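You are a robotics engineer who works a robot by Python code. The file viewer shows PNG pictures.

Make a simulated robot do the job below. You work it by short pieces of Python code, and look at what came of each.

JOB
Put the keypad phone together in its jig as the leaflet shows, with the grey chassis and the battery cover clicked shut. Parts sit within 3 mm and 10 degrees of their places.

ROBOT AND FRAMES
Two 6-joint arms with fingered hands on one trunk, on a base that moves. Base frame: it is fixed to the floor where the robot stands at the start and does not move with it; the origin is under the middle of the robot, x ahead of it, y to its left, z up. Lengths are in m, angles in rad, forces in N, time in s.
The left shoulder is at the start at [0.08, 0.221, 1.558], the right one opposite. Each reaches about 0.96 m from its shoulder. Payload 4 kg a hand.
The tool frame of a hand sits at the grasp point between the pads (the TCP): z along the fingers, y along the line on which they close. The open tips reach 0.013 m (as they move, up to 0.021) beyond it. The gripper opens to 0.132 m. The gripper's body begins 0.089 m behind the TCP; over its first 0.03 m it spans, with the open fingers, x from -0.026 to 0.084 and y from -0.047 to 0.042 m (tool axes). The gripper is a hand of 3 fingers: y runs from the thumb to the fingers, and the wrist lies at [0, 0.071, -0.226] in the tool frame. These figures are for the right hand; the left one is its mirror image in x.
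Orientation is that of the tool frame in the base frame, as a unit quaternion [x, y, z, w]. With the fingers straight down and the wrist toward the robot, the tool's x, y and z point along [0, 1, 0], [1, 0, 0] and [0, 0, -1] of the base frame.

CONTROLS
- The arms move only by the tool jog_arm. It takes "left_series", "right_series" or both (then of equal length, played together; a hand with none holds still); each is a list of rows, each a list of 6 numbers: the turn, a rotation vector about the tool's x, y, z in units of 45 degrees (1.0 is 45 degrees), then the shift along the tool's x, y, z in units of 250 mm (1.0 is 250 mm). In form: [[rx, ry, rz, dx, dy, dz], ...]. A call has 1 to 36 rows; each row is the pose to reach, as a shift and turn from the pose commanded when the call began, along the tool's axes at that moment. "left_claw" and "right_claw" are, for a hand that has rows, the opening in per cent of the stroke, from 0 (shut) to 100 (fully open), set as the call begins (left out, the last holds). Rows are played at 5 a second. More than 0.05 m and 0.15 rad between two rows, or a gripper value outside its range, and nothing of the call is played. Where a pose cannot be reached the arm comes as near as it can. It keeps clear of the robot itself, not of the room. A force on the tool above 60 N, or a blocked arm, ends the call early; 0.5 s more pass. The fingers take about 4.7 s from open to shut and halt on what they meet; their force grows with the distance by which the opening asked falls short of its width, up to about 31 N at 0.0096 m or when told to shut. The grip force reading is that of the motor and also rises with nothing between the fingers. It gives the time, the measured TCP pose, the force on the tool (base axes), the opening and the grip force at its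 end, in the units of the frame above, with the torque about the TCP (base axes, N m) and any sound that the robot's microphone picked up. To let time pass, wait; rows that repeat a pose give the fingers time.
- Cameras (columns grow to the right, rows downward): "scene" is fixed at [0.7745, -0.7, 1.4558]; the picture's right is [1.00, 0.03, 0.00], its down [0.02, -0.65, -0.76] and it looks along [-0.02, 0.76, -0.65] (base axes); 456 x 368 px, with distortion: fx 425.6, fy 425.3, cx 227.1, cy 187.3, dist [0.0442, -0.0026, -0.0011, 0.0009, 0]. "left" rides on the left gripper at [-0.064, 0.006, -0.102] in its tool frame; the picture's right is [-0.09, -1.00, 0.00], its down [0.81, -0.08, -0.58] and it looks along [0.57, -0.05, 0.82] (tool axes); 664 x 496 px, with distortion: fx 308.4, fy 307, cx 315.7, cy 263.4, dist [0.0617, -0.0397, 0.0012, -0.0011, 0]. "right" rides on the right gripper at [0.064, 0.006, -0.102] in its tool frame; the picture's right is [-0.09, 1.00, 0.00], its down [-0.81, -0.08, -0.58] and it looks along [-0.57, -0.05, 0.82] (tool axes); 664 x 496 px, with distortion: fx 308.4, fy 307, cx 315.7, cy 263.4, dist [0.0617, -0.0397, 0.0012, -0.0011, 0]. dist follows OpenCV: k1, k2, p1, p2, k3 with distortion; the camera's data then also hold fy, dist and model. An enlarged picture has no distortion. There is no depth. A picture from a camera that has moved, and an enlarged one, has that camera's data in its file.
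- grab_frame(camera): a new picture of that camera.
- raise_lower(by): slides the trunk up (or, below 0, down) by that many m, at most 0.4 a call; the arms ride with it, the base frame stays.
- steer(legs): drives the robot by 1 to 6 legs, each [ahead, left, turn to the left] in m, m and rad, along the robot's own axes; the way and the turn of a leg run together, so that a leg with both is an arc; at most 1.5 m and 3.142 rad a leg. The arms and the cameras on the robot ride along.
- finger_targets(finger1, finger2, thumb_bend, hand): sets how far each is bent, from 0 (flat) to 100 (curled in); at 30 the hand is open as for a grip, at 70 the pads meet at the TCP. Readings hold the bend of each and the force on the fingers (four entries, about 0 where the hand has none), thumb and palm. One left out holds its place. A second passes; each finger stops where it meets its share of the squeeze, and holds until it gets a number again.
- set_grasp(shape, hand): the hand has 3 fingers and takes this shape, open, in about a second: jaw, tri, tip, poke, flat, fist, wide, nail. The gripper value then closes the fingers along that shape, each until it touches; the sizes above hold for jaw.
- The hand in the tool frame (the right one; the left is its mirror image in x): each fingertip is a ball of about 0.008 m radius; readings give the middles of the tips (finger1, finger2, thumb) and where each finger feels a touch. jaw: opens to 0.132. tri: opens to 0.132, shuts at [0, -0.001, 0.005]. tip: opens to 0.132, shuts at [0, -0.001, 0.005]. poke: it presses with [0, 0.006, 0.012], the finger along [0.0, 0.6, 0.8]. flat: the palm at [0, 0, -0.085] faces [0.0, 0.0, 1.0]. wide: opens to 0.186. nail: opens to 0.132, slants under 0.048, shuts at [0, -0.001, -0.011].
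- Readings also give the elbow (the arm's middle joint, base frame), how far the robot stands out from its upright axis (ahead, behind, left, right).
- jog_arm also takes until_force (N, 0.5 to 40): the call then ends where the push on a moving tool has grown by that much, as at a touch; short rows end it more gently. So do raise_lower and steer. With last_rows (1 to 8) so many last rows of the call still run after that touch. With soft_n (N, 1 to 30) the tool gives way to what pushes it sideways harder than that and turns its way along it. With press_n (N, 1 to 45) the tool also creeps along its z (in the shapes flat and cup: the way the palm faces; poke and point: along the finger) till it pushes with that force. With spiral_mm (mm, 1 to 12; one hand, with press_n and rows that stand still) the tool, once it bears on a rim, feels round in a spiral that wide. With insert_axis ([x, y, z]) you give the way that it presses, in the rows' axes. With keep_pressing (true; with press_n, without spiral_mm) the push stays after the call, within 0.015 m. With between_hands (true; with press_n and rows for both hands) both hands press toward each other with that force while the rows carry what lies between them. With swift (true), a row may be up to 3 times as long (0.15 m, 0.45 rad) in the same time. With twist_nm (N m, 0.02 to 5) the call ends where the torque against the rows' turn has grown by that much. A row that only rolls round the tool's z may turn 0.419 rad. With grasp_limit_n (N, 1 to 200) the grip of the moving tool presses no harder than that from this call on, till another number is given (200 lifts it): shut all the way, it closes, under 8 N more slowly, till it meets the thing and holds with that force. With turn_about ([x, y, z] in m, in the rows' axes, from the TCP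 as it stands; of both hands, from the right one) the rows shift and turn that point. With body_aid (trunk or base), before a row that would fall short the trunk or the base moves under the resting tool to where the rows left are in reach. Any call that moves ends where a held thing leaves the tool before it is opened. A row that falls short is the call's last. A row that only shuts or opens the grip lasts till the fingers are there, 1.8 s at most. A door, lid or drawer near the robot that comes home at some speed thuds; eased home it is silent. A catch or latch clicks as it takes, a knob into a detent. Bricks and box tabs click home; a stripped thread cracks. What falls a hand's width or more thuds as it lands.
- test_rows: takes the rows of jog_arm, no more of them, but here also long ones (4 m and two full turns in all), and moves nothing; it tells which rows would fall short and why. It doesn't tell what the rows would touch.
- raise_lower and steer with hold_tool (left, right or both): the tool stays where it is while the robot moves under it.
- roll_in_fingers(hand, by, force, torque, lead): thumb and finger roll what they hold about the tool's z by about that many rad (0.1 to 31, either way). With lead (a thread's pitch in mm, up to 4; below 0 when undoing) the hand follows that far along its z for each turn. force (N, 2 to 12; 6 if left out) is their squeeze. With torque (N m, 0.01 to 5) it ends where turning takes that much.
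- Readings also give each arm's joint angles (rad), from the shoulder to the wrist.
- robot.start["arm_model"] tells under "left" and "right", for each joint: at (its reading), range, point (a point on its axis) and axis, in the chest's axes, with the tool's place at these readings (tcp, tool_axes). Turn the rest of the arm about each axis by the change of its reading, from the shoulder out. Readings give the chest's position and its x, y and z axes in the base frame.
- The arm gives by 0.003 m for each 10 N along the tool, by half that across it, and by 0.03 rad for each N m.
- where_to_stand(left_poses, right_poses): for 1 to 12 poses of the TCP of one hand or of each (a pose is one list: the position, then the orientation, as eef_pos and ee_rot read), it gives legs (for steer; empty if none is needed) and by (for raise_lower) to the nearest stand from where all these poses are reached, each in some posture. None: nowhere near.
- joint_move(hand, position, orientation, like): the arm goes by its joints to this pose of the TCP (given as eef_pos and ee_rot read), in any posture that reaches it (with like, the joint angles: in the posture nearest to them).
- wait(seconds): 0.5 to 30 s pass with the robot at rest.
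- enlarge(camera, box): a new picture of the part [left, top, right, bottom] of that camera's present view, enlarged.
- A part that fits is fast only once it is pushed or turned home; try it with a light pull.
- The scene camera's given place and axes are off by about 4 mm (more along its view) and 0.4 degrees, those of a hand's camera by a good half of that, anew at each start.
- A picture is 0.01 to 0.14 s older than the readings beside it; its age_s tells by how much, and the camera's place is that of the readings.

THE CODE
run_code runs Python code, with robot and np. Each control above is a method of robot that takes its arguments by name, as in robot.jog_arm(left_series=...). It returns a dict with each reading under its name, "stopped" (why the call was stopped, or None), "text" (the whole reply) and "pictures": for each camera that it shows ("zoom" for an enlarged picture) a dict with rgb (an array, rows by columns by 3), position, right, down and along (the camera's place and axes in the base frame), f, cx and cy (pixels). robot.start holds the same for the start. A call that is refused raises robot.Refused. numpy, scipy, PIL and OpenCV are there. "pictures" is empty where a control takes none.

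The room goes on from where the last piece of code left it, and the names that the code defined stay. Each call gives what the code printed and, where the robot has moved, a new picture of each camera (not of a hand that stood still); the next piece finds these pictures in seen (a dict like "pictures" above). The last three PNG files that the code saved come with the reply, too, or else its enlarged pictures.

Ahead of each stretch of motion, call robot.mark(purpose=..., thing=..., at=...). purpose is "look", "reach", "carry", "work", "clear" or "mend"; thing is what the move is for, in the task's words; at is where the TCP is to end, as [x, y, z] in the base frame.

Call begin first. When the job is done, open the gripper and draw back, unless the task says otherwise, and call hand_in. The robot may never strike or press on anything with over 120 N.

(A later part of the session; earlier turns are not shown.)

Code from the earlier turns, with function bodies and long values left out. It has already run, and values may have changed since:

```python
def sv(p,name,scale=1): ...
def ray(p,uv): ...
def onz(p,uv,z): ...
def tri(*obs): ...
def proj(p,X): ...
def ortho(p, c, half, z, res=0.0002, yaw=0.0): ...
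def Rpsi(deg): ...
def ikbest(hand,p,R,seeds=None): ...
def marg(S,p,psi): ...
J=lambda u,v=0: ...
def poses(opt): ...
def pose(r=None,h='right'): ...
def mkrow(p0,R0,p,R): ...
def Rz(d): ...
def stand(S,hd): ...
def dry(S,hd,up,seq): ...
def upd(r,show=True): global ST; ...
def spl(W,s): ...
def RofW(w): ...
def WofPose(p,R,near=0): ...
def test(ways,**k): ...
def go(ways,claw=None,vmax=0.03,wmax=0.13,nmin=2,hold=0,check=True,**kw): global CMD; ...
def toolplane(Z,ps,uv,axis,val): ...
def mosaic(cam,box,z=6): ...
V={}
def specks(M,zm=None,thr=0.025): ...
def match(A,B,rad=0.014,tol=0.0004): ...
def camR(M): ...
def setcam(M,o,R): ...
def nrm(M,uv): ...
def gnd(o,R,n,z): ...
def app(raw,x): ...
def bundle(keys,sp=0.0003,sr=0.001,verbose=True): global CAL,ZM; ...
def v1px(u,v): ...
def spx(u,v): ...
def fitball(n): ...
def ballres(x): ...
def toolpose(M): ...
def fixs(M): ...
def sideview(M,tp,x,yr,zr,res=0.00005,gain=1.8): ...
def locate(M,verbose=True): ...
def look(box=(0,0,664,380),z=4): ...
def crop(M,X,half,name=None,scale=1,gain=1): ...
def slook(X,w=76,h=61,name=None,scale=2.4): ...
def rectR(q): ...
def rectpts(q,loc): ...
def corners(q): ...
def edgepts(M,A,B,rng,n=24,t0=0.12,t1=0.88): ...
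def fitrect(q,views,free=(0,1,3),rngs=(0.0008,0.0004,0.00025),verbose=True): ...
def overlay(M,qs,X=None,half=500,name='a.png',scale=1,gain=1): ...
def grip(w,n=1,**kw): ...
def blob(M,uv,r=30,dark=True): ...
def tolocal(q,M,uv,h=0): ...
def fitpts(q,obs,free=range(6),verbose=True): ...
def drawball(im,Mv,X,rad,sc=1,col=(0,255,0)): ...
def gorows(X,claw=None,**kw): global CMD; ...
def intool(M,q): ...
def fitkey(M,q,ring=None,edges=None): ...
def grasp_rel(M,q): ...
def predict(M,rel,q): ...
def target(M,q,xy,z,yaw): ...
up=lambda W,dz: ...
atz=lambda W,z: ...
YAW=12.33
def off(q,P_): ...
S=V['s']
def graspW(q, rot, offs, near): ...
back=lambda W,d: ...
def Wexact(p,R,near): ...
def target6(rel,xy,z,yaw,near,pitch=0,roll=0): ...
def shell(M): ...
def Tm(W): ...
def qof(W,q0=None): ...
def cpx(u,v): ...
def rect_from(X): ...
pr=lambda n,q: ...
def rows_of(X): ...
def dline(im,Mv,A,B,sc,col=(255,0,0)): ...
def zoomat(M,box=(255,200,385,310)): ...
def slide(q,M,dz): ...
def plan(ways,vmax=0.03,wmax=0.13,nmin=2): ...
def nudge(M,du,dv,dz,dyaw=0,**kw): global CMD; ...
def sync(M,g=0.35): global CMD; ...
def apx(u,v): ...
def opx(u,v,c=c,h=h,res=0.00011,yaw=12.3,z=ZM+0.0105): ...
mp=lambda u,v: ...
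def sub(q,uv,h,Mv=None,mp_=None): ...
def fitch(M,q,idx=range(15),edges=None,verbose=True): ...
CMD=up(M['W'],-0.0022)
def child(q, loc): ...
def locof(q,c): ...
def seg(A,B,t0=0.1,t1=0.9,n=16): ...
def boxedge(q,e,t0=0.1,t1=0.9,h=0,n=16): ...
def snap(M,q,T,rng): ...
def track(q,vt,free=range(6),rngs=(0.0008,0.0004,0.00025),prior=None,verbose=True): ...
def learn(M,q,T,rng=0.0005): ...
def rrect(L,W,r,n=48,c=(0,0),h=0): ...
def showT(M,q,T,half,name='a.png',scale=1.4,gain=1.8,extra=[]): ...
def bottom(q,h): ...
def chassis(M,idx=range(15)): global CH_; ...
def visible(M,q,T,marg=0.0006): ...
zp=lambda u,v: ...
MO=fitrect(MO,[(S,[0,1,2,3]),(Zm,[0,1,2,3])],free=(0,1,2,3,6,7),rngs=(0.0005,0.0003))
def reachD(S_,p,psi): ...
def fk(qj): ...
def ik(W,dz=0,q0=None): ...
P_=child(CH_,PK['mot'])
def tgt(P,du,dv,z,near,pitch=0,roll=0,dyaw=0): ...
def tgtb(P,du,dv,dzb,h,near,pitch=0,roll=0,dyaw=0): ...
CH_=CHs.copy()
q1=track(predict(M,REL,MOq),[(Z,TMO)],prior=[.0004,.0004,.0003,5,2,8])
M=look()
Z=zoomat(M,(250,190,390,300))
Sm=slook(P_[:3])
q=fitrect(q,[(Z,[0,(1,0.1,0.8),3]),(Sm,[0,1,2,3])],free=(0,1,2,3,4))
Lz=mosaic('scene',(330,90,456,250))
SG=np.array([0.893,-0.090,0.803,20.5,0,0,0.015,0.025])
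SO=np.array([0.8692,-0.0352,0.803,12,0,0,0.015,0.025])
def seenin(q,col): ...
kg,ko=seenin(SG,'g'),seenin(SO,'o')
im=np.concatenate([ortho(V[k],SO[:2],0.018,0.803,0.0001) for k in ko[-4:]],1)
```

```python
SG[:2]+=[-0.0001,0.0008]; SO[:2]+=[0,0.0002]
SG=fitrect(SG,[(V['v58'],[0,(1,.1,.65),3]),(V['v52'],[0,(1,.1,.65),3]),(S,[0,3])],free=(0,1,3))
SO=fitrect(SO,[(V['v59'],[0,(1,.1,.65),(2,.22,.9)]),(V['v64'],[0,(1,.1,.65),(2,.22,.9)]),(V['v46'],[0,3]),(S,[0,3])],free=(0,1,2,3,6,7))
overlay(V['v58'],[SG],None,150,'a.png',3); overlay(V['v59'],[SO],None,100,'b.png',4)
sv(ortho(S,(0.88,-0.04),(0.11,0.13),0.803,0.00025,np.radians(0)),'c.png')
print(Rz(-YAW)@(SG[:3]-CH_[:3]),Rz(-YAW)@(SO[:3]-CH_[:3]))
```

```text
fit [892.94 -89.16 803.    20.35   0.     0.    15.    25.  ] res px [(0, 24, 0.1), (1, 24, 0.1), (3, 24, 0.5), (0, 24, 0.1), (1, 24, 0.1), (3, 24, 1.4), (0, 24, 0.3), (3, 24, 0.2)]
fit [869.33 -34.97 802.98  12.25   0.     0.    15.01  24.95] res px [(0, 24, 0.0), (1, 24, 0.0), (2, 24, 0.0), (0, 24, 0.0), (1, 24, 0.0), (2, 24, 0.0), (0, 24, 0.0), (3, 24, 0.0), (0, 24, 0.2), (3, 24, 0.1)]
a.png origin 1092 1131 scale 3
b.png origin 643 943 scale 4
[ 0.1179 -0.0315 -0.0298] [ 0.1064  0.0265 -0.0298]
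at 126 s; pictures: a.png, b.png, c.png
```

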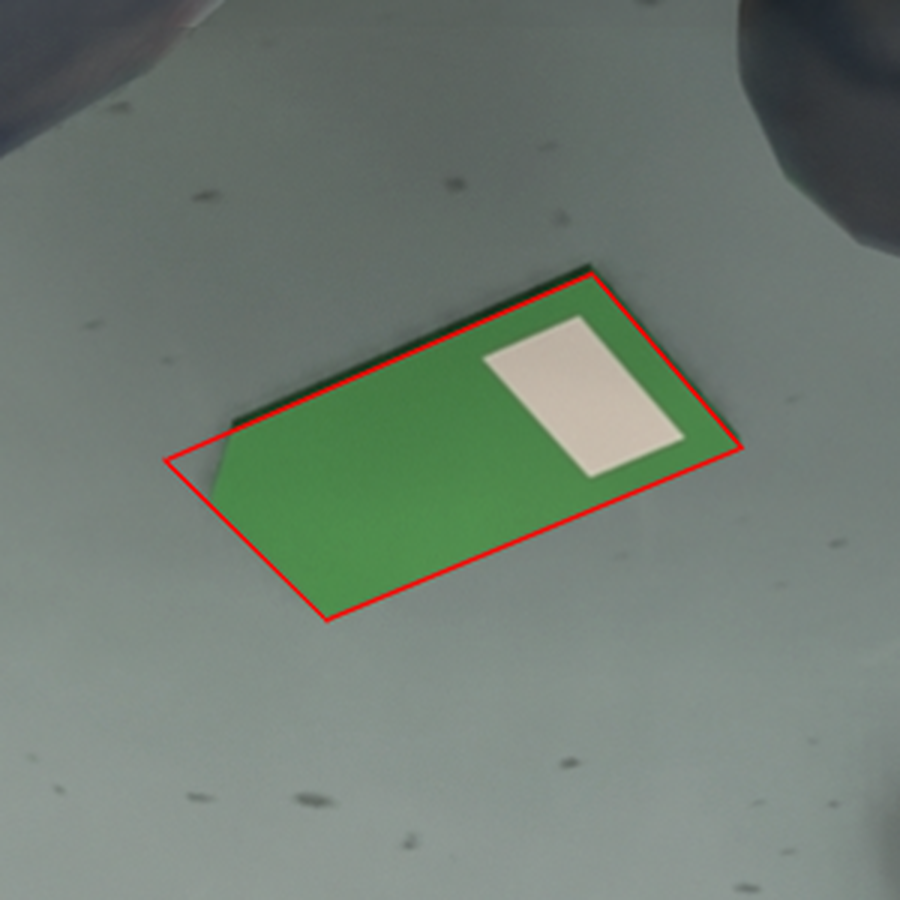

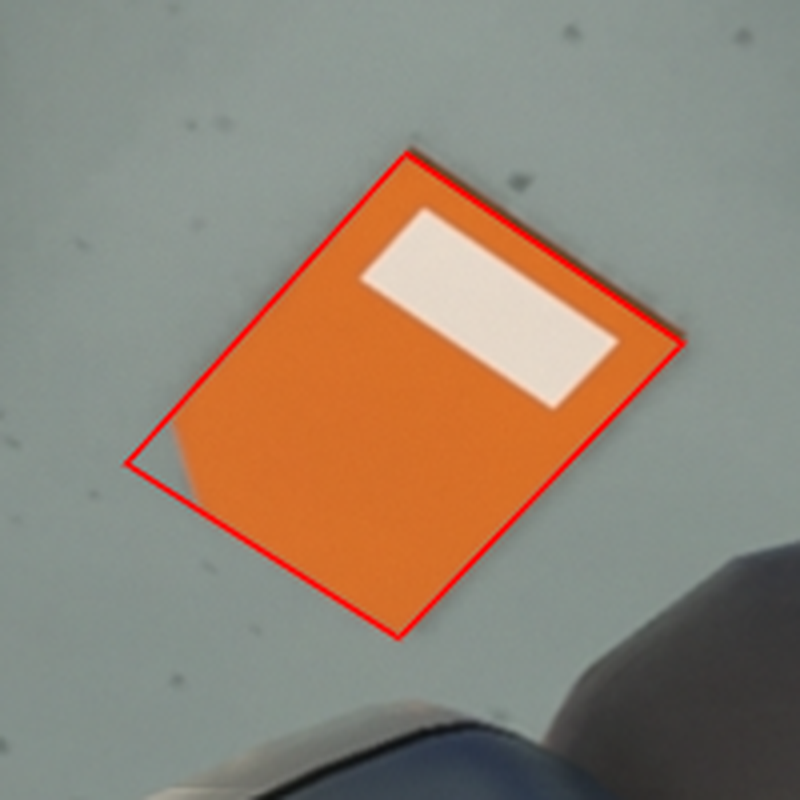

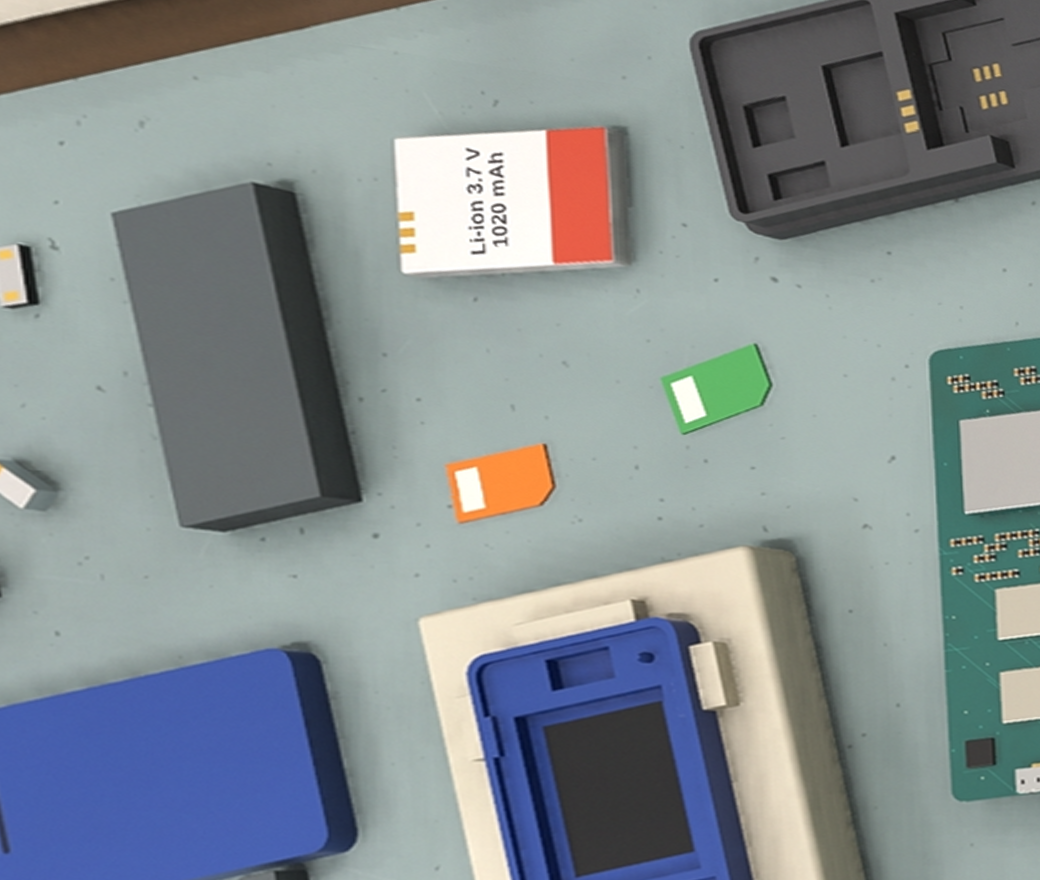

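```python
tp=toolpose(M)
def onx(Mv,uv,x):
    o,d=ray(Mv,np.array(uv,float)); o=tp[1].T@(o-tp[0]); d=tp[1].T@d; return o+d*(x-o[0])/d[0]
sv(M,'a.png',0.6)
Sm=slook(M['W'][:3]+[0,0,0.02]); sv((np.clip(Sm['rgb']/255.,0,1)**(1/1.5)*255).astype(np.uint8),'b.png',2.5)
for n,uv,x in [('thumb IP',(527,708),0),('thumb MCP',(213,792),0.013),('f1 DIP',(1026,510),0.022),('f1 PIP',(1312,627),0.025)]:
    print(n,onx(M,np.array(uv)/0.6,x)*1000)
```

```text
thumb IP [  0.     -31.4972 -24.9857]
thumb MCP [ 13.     -53.7391 -50.4512]
f1 DIP [ 22.      34.9377 -20.8784]
f1 PIP [ 25.      49.0076 -51.7926]
at 126 s; pictures: a.png, b.png
```

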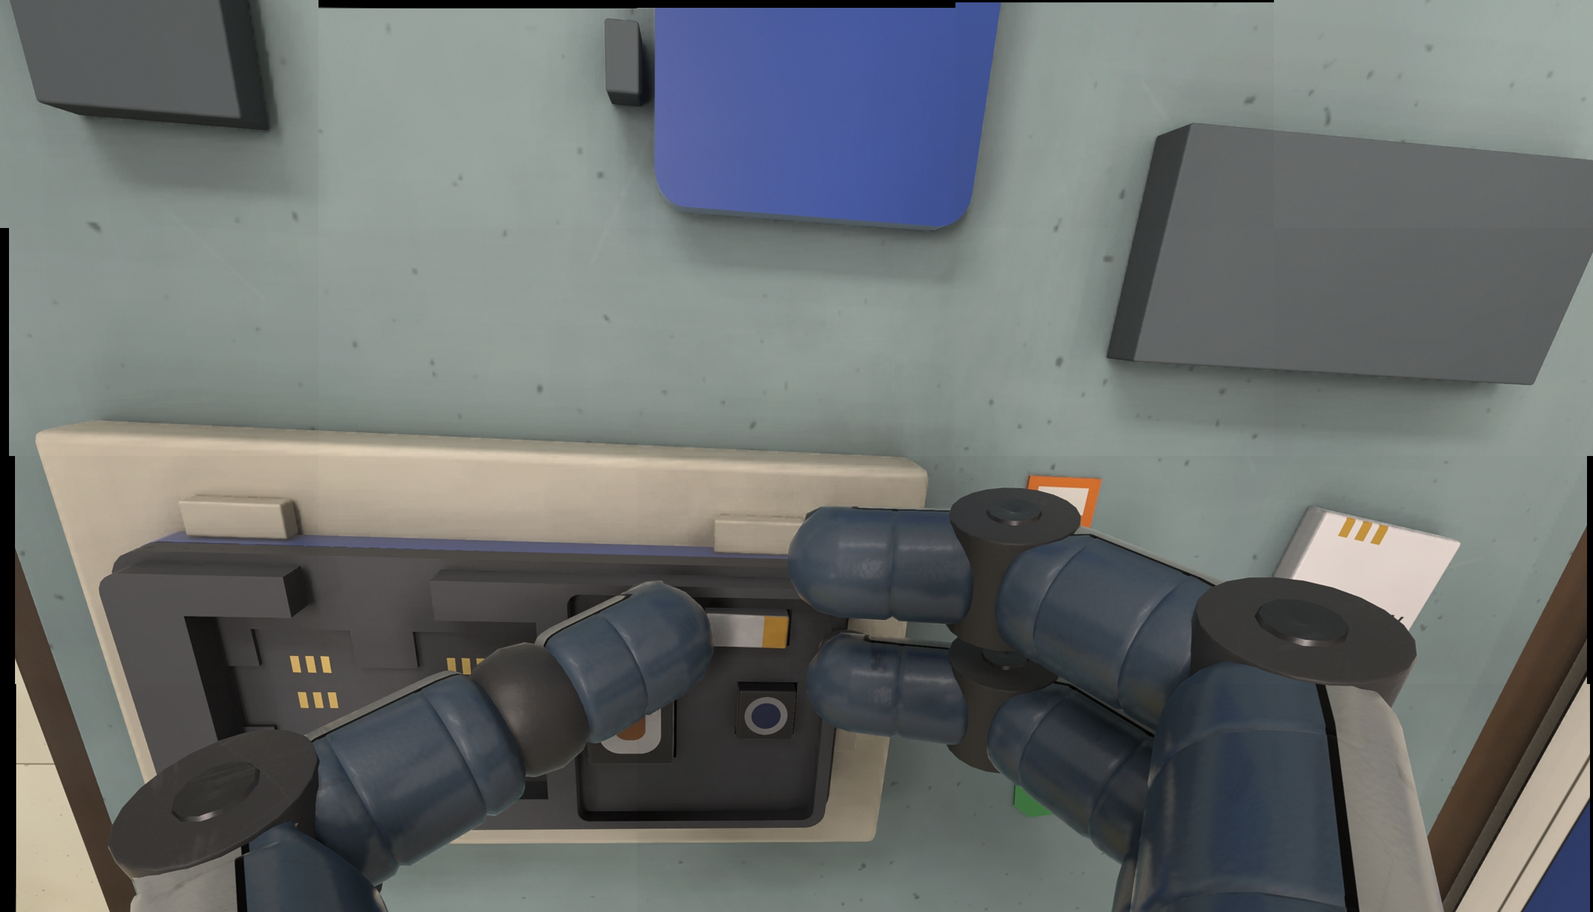

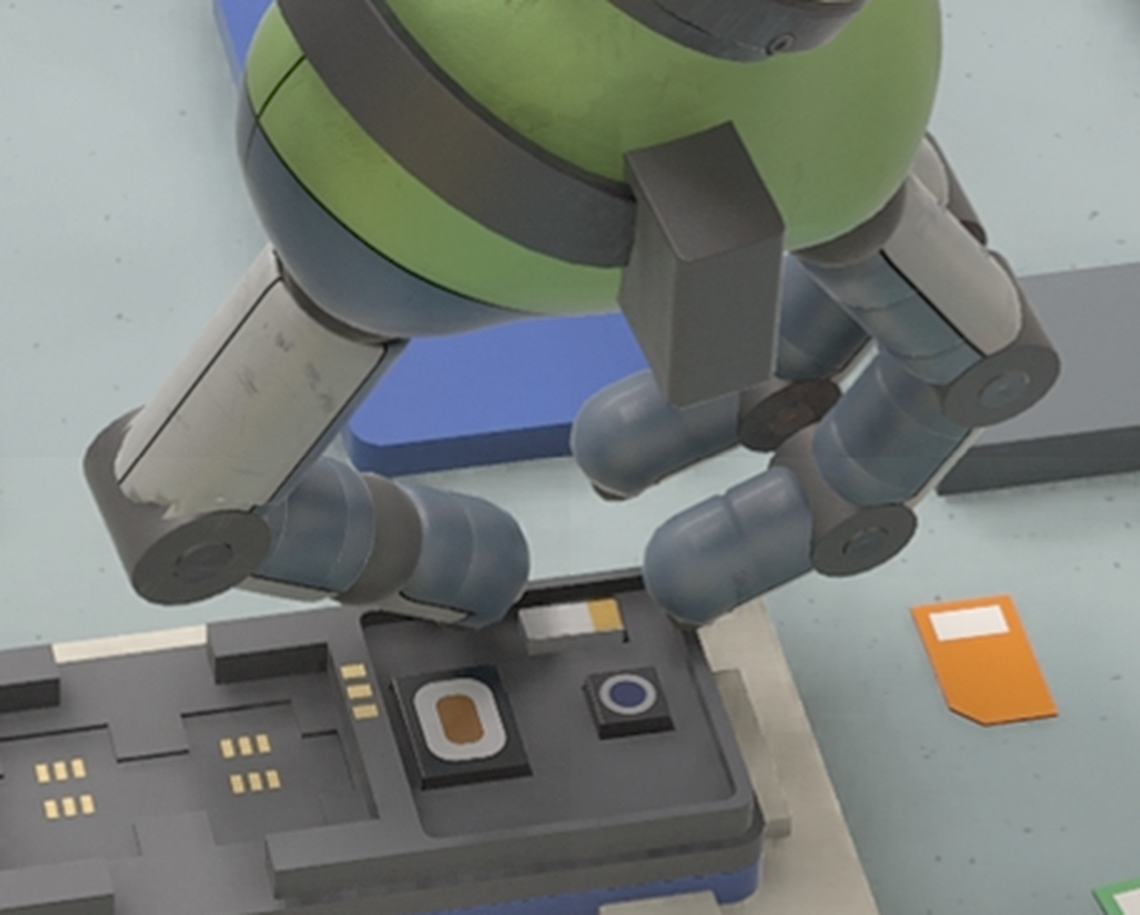

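```python
v59=V['v59']
print(tri((M,np.array((925,470))/0.6),(v59,np.array((372,537))/0.6)))
print(tri((M,np.array((873,838))/0.6),(v59,np.array((234,709))/0.6)))
J=np.r_[CH_[:2],0.8142,12.33,0,0,0.153,0.085]
overlay(v59,[J,bottom(J,0.012)],rectpts(J,[0.07,0.02,0])[0],300,'a.png',1.8)
overlay(Sm,[J,bottom(J,0.012)],rectpts(J,[0.07,0.02,0])[0],150,'b.png',3)
overlay(M,[J,bottom(J,0.012)],rectpts(J,[0.0,0.0,0])[0],(800,450),'c.png',1)
```

```text
(array([ 0.8357, -0.028 ,  0.8059]), [np.float64(0.0013767563801098904), np.float64(0.0013767563801097705)])
(array([ 0.852 , -0.1079,  0.8146]), [np.float64(7.673515590281703e-05), np.float64(7.67351559026618e-05)])
a.png origin 217 680 scale 1.8
b.png origin 151 116 scale 3
c.png origin 73 661 scale 1
at 126 s; pictures: a.png, b.png, c.png
```

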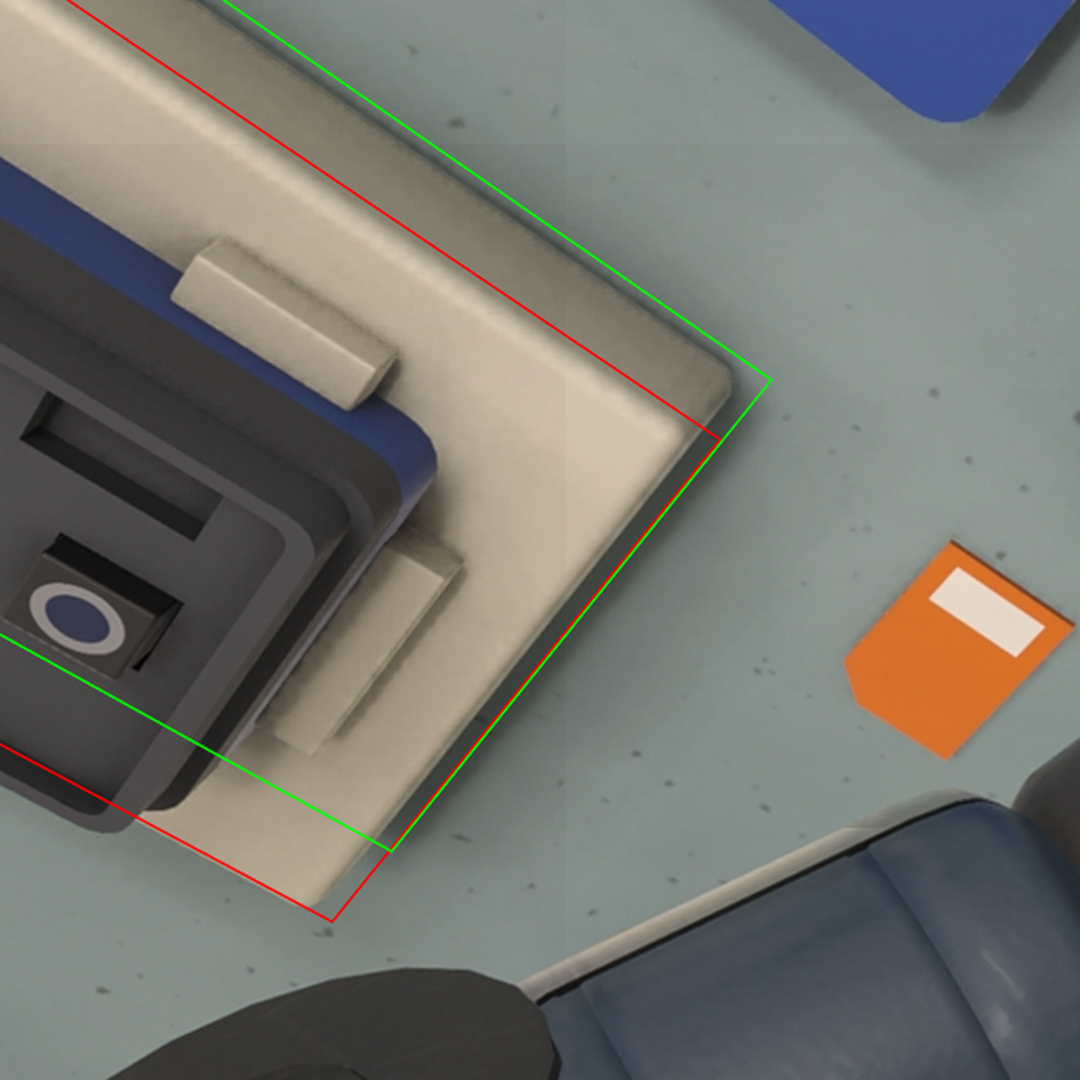

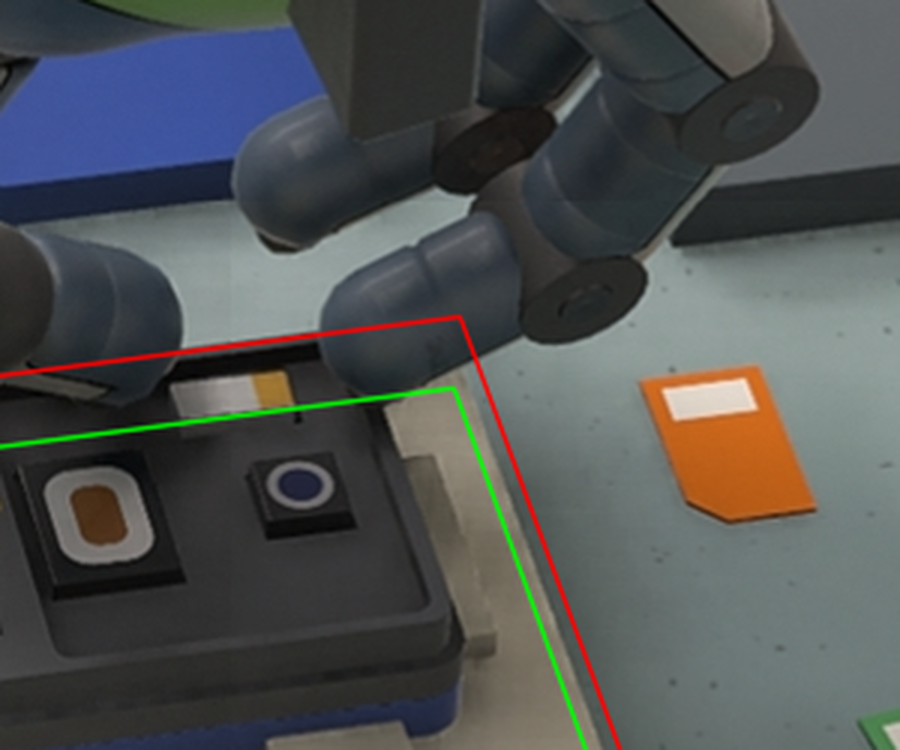

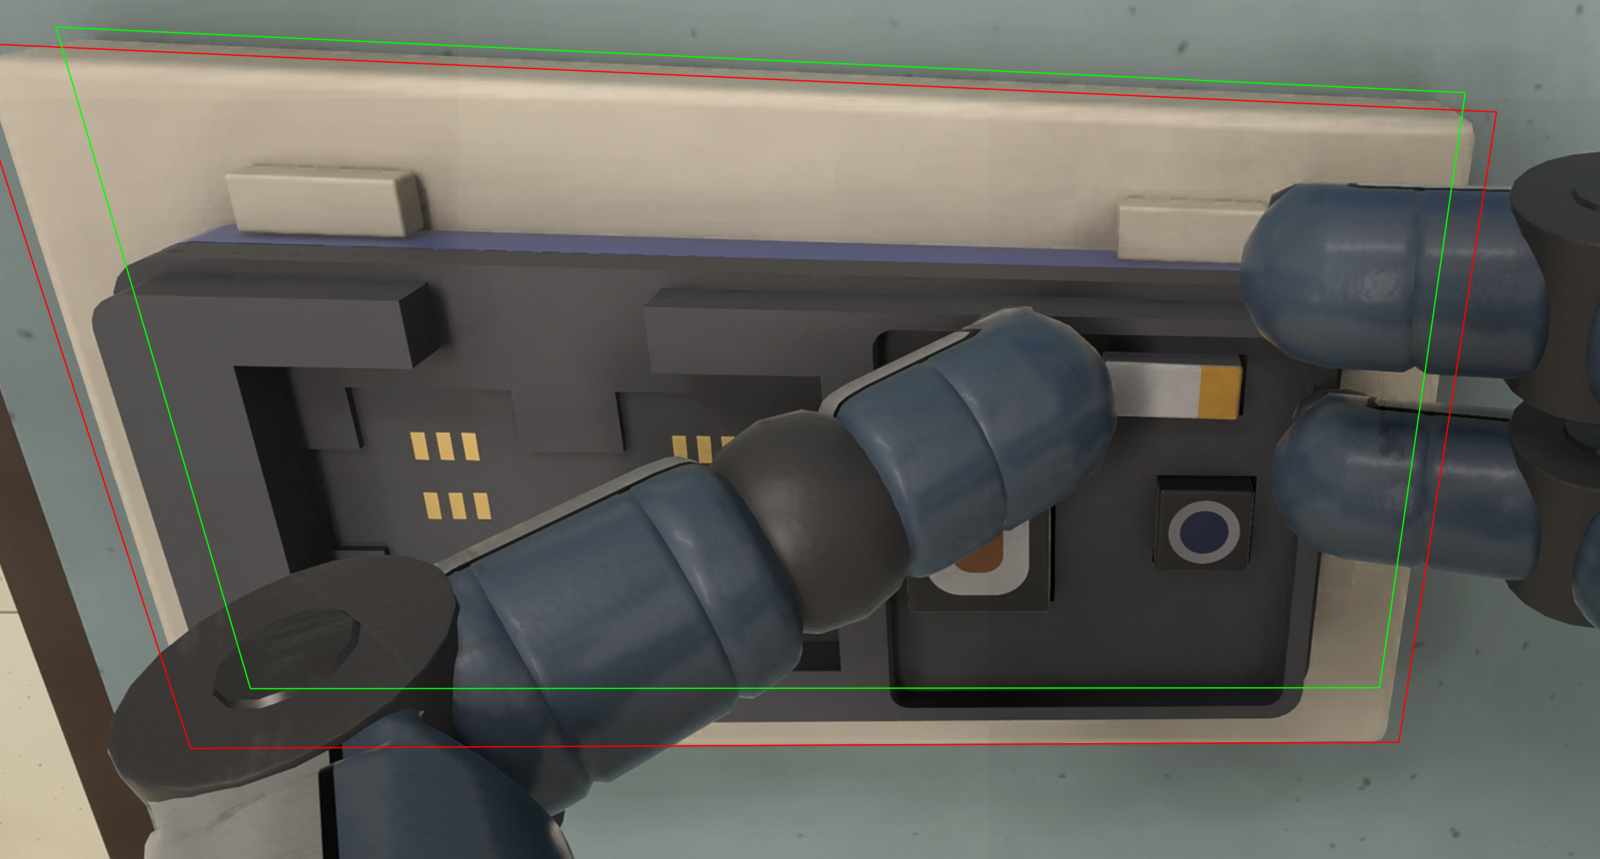

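```python
sync(M,0.5)
G=graspW(SG,0,[0,-0.0010,-0.0025],20); G[4]=1.0; print(G)
Gu=up(G,0.004)
ways=[np.r_[CMD[:2]+[0.004,0],0.852,21,-3,7],np.r_[0.875,-0.082,0.848,20.4,1,0],np.r_[G[:2],0.83,G[3:]],Gu]
def capsules(W,op=0.0126):
    d=(op-0.0126)/2*1000
    th=np.array([[0,-16.4-d,-11.9],[0,-31.5-d,-25],[0,-53.7-d*.6,-50.5]]); rt=[9.8,10.6,12]
    out=[]
    for P,rr in [(th,rt)]+[(np.array([[x,14.6+d,-10.7],[x,35+d,-20.9],[x,49+d*.6,-51.8]]),[8.7,9.5,10.5]) for x in (11.7,-11.7)]:
        for i in range(2):
            for t in np.linspace(0,1,12): out.append(np.r_[W[:3]+RofW(W)@(P[i]+(P[i+1]-P[i])*t)/1000,(rr[i]+(rr[i+1]-rr[i])*t)/1000])
    return np.array(out)
def boxd(X,q,rad=0):
    l=(X[:,:3]-q[:3])@Rz(q[3]); d2=np.maximum(np.abs(l[:,:2])-(q[6:8]/2-rad),0); h=np.maximum(np.linalg.norm(d2,axis=1)-rad,0)
    return (np.hypot(h,np.maximum(l[:,2],0))-X[:,3]).min()
J=np.r_[CH_[:2],0.8152,12.33,0,0,0.1493,0.0817]
X=plan(ways,0.025)
for x in X: print(x,round(boxd(capsules(x),CH_,0.005)*1000,1),round(boxd(capsules(x),J)*1000,1))
test(ways,vmax=0.025)
```

```text
[ 0.8939 -0.0888  0.8005 20.3458  1.      0.    ]
[ 0.8102 -0.0523  0.8401 21.1903 -4.5266  9.4471] 7.9 25.5
[ 0.8219 -0.057   0.8482 20.9466 -2.7113  6.4361] 16.6 34.2
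[ 0.8427 -0.0666  0.85   20.7043 -1.0287  3.5502] 19.0 36.6
[ 0.8634 -0.0763  0.8476 20.5175  0.1925  1.4131] 22.3 34.6
[ 0.8832 -0.0849  0.8401 20.3774  0.9921  0.0139] 28.9 31.7
[ 0.8924 -0.0883  0.8224 20.3502  1.      0.    ] 24.4 22.3
[ 0.8938 -0.0888  0.8098 20.3461  1.      0.    ] 18.5 13.5
[ 0.8939 -0.0888  0.8052 20.3458  1.      0.    ] 16.1 10.0
[ 0.8939 -0.0888  0.8045 20.3458  1.      0.    ] 15.7 9.5
9 rows: every row is in reach
at 126 s; pictures: scene
```

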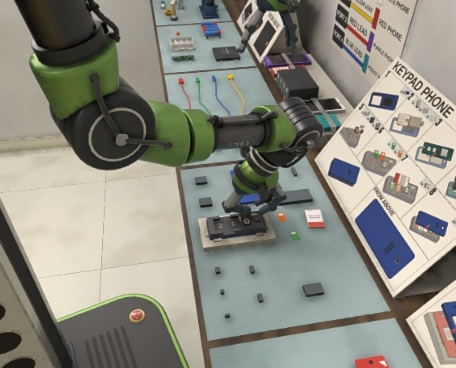

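```python
robot.mark(purpose='reach',thing='green SIM card',at=[float(a) for a in G[:3]])
r=go(ways,vmax=0.022)
M=look(); print(intool(M,SG)); Z=zoomat(M,(250,190,390,320))
overlay(Z,[SG],None,330,'a.png',1.6,1.5)
Sm=slook(SG[:3]); crop(Sm,SG[:3],150,'b.png',3.5,1.6)
```

```text
t 128.3 p [ 0.8954 -0.088   0.8054] psi 20.52 z [-0.0195 -0.0035 -0.9998] F [0.5, -0.3, 0.1] w 0.0129 g 0.0 stop None
   tips [[0.0111, 0.0133, -0.0111], [-0.0119, 0.0152, -0.0106], [0.0001, -0.0164, -0.0119]] ff [0.0, 0.1, 0.1, 0.1, 0.1, 0.0]
    right joints allow a turn about the tool's z of: [2.793, -3.142]
    err [0.0015 0.0008 0.0009 0.177  0.1159 0.202 ]
specks 56 of 90 rms 0.064 
 tool [ 0.8942 -0.0891  0.8045 20.6256  1.0971  0.2475] 
 vs cam reading [ 0.0594  0.7969  0.7823 -0.0539 -0.0225 -0.0232] 
 vs cmd [ 0.3284 -0.2424  0.0178  0.2798  0.0971  0.2475]
v69
[ 0.0003 -0.0012  0.0015]
a.png origin 39 0 scale 1.6
b.png origin 81 38 scale 3.5
at 128 s; pictures: scene, right, a.png, b.png
```

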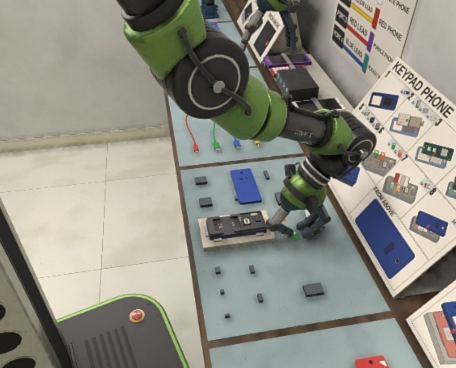

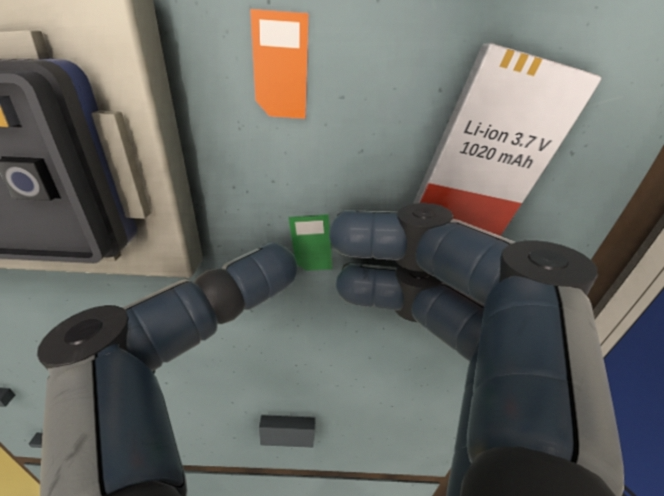

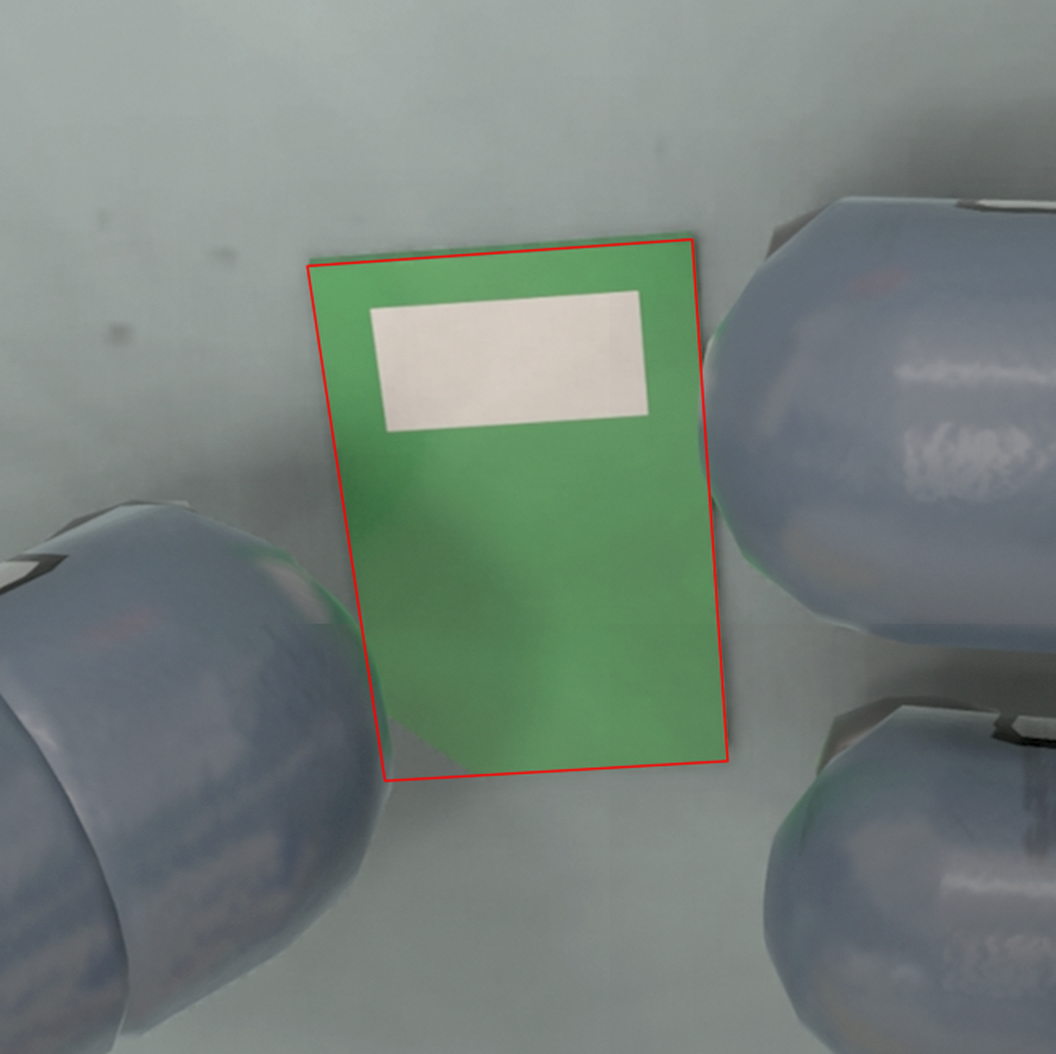

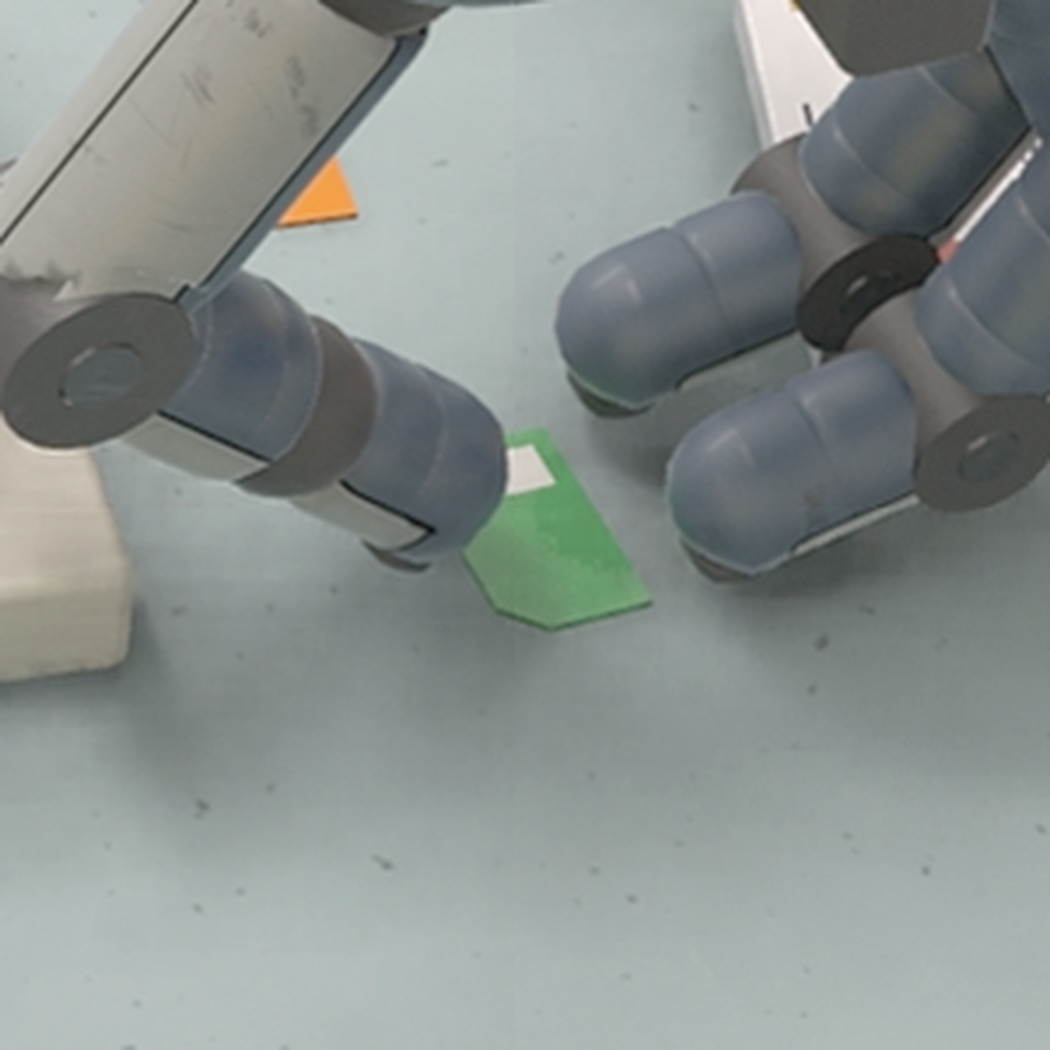

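```python
r=gorows([CMD]*3,press_n=3)
print(r.get('right_touch'))
r=gorows([CMD]*3,claw=0.0,press_n=3,grasp_limit_n=5)
M=look(); print(intool(M,SG)); Z=zoomat(M,(250,190,390,320))
overlay(Z,[SG],None,330,'a.png',1.6,1.5)
Sm=slook(SG[:3]); overlay(Sm,[SG],None,150,'b.png',3.5,1.6)
```

```text
t 129.3 p [ 0.8943 -0.0885  0.8016] psi 20.52 z [-0.0195 -0.0035 -0.9998] F [-0.3, 0.2, -0.4] w 0.0129 g 0.1 stop None
   tips [[0.0111, 0.0133, -0.0111], [-0.0119, 0.0152, -0.0106], [0.0001, -0.0164, -0.0119]] ff [0.0, 0.1, 0.0, 0.0, 0.0, 0.1]
    right_mean force: [0.31, -0.12, -0.39] | right joints allow a turn about the tool's z of: [2.793, -3.142]
    err [ 0.0004  0.0003 -0.0029  0.177   0.1159  0.202 ]
None
t 130.9 p [ 0.8945 -0.0874  0.7998] psi 20.62 z [-0.0183 -0.0019 -0.9998] F [-1.3, 0.1, 2.4] w 0.0 g 5.5 stop None
   tips [[0.0122, 0.0039, -0.0121], [-0.0118, 0.0036, -0.0115], [0.0009, -0.0046, -0.0129]] ff [0.0, 0.0, 0.0, 0.1, 0.0, 0.0]
    right_mean force: [-0.39, -0.07, 1.06] | right joints allow a turn about the tool's z of: [2.793, -3.142]
    err [ 0.0002  0.0011 -0.0018  0.0942 -0.0938  0.0663]
specks 62 of 90 rms 0.060 
 tool [ 0.894  -0.0882  0.7992 20.6373  1.0292  0.2816] 
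 vs cam reading [-1.5049  0.4377 -0.0067  0.0389 -0.0979  0.0369] 
 vs cmd [-0.538  -0.78   -0.6414  0.0204  0.0071  0.0134]
v70
[-0.0005 -0.0014 -0.0038]
a.png origin 36 55 scale 1.6
b.png origin 81 38 scale 3.5
at 131 s; pictures: scene, right, a.png, b.png
```

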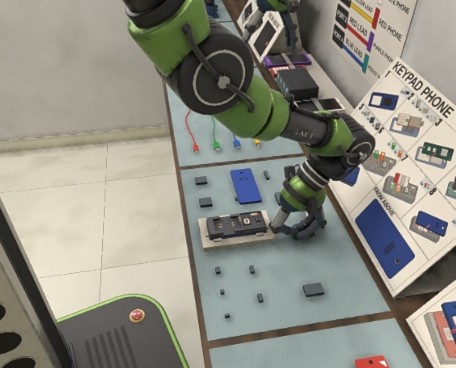

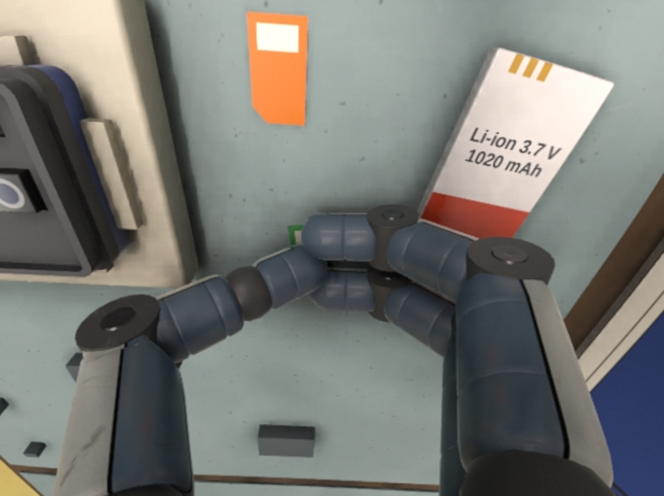

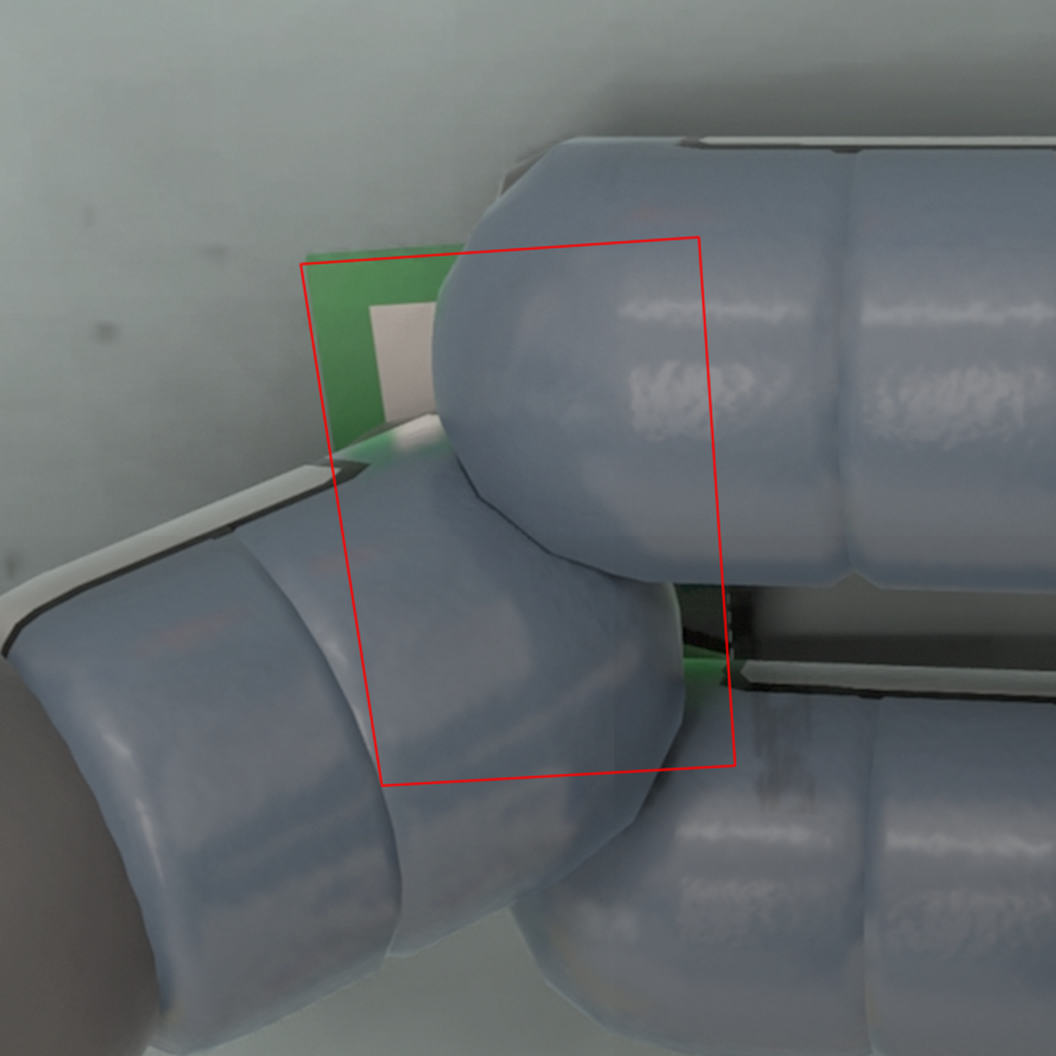

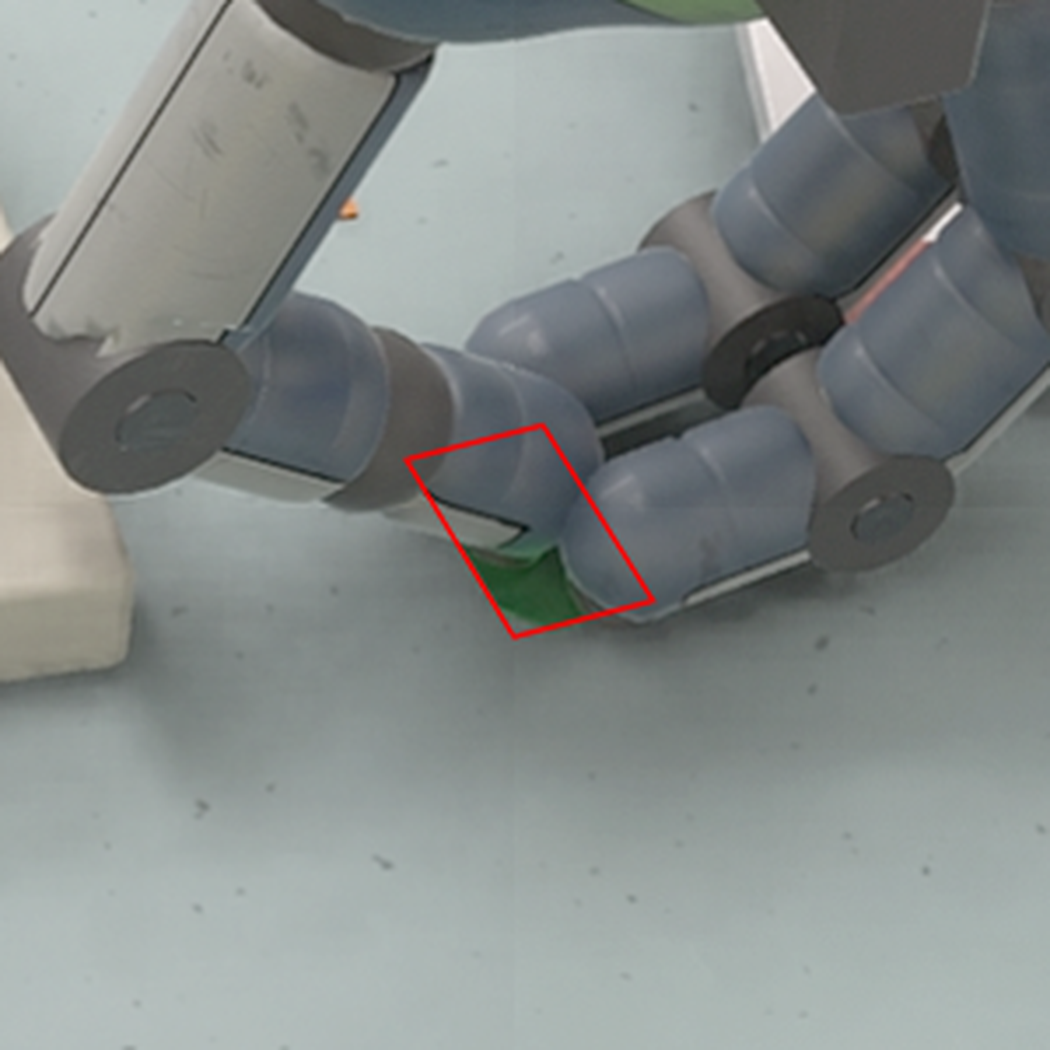

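```python
robot.mark(purpose='mend',thing='green SIM card',at=[float(a) for a in G[:3]])
CMD=M['W'].copy(); CMD[2]-=0.0005
U=atz(CMD,0.8030); U[:2]+=[0,-0.0003]
r=gorows([CMD+(U-CMD)*0.7,U])
D=atz(U,0.8001)
r=gorows([U,U,U,U+(D-U)*0.5,U+(D-U)*0.9,D],claw=0.013)
M=look(); print(intool(M,SG)); Z=zoomat(M,(250,190,390,320))
overlay(Z,[SG],None,330,'a.png',1.6,1.5)
Sm=slook(SG[:3]); crop(Sm,SG[:3],110,'b.png',4.5,1.6)
```

```text
t 131.7 p [ 0.8953 -0.089   0.8032] psi 20.62 z [-0.0183 -0.0019 -0.9998] F [-1.0, -0.4, -0.1] w 0.0 g 4.8 stop None
   tips [[0.0122, 0.0039, -0.0121], [-0.0118, 0.0036, -0.0115], [0.0009, -0.0046, -0.0129]] ff [0.0, 0.0, 0.1, 0.0, 0.0, 0.1]
    right joints allow a turn about the tool's z of: [2.793, -3.142]
    err [ 0.0013 -0.0005  0.0002 -0.0204 -0.0071 -0.0134]
t 133.6 p [ 0.8948 -0.0893  0.8012] psi 20.62 z [-0.0211 -0.0024 -0.9998] F [0.1, 0.4, 0.7] w 0.012 g 0.1 stop None
   tips [[0.0118, 0.0144, -0.0105], [-0.0127, 0.0135, -0.0096], [0.0004, -0.0157, -0.0121]] ff [0.1, 0.0, 0.0, 0.1, 0.0, 0.1]
    right joints allow a turn about the tool's z of: [2.793, -3.142]
    err [ 0.0008 -0.0008  0.0011 -0.0204  0.1524  0.0157]
specks 56 of 88 rms 0.063 
 tool [ 0.8942 -0.0892  0.8005 20.6311  1.1192  0.2637] 
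 vs cam reading [-1.259   0.3576  0.4874  0.0144 -0.055   0.0269] 
 vs cmd [ 0.1924 -0.718   0.3681 -0.0062  0.0899 -0.0179]
v71
[ 0.0005 -0.0012 -0.0025]
a.png origin 38 30 scale 1.6
b.png origin 121 78 scale 4.5
at 134 s; pictures: scene, right, a.png, b.png
```

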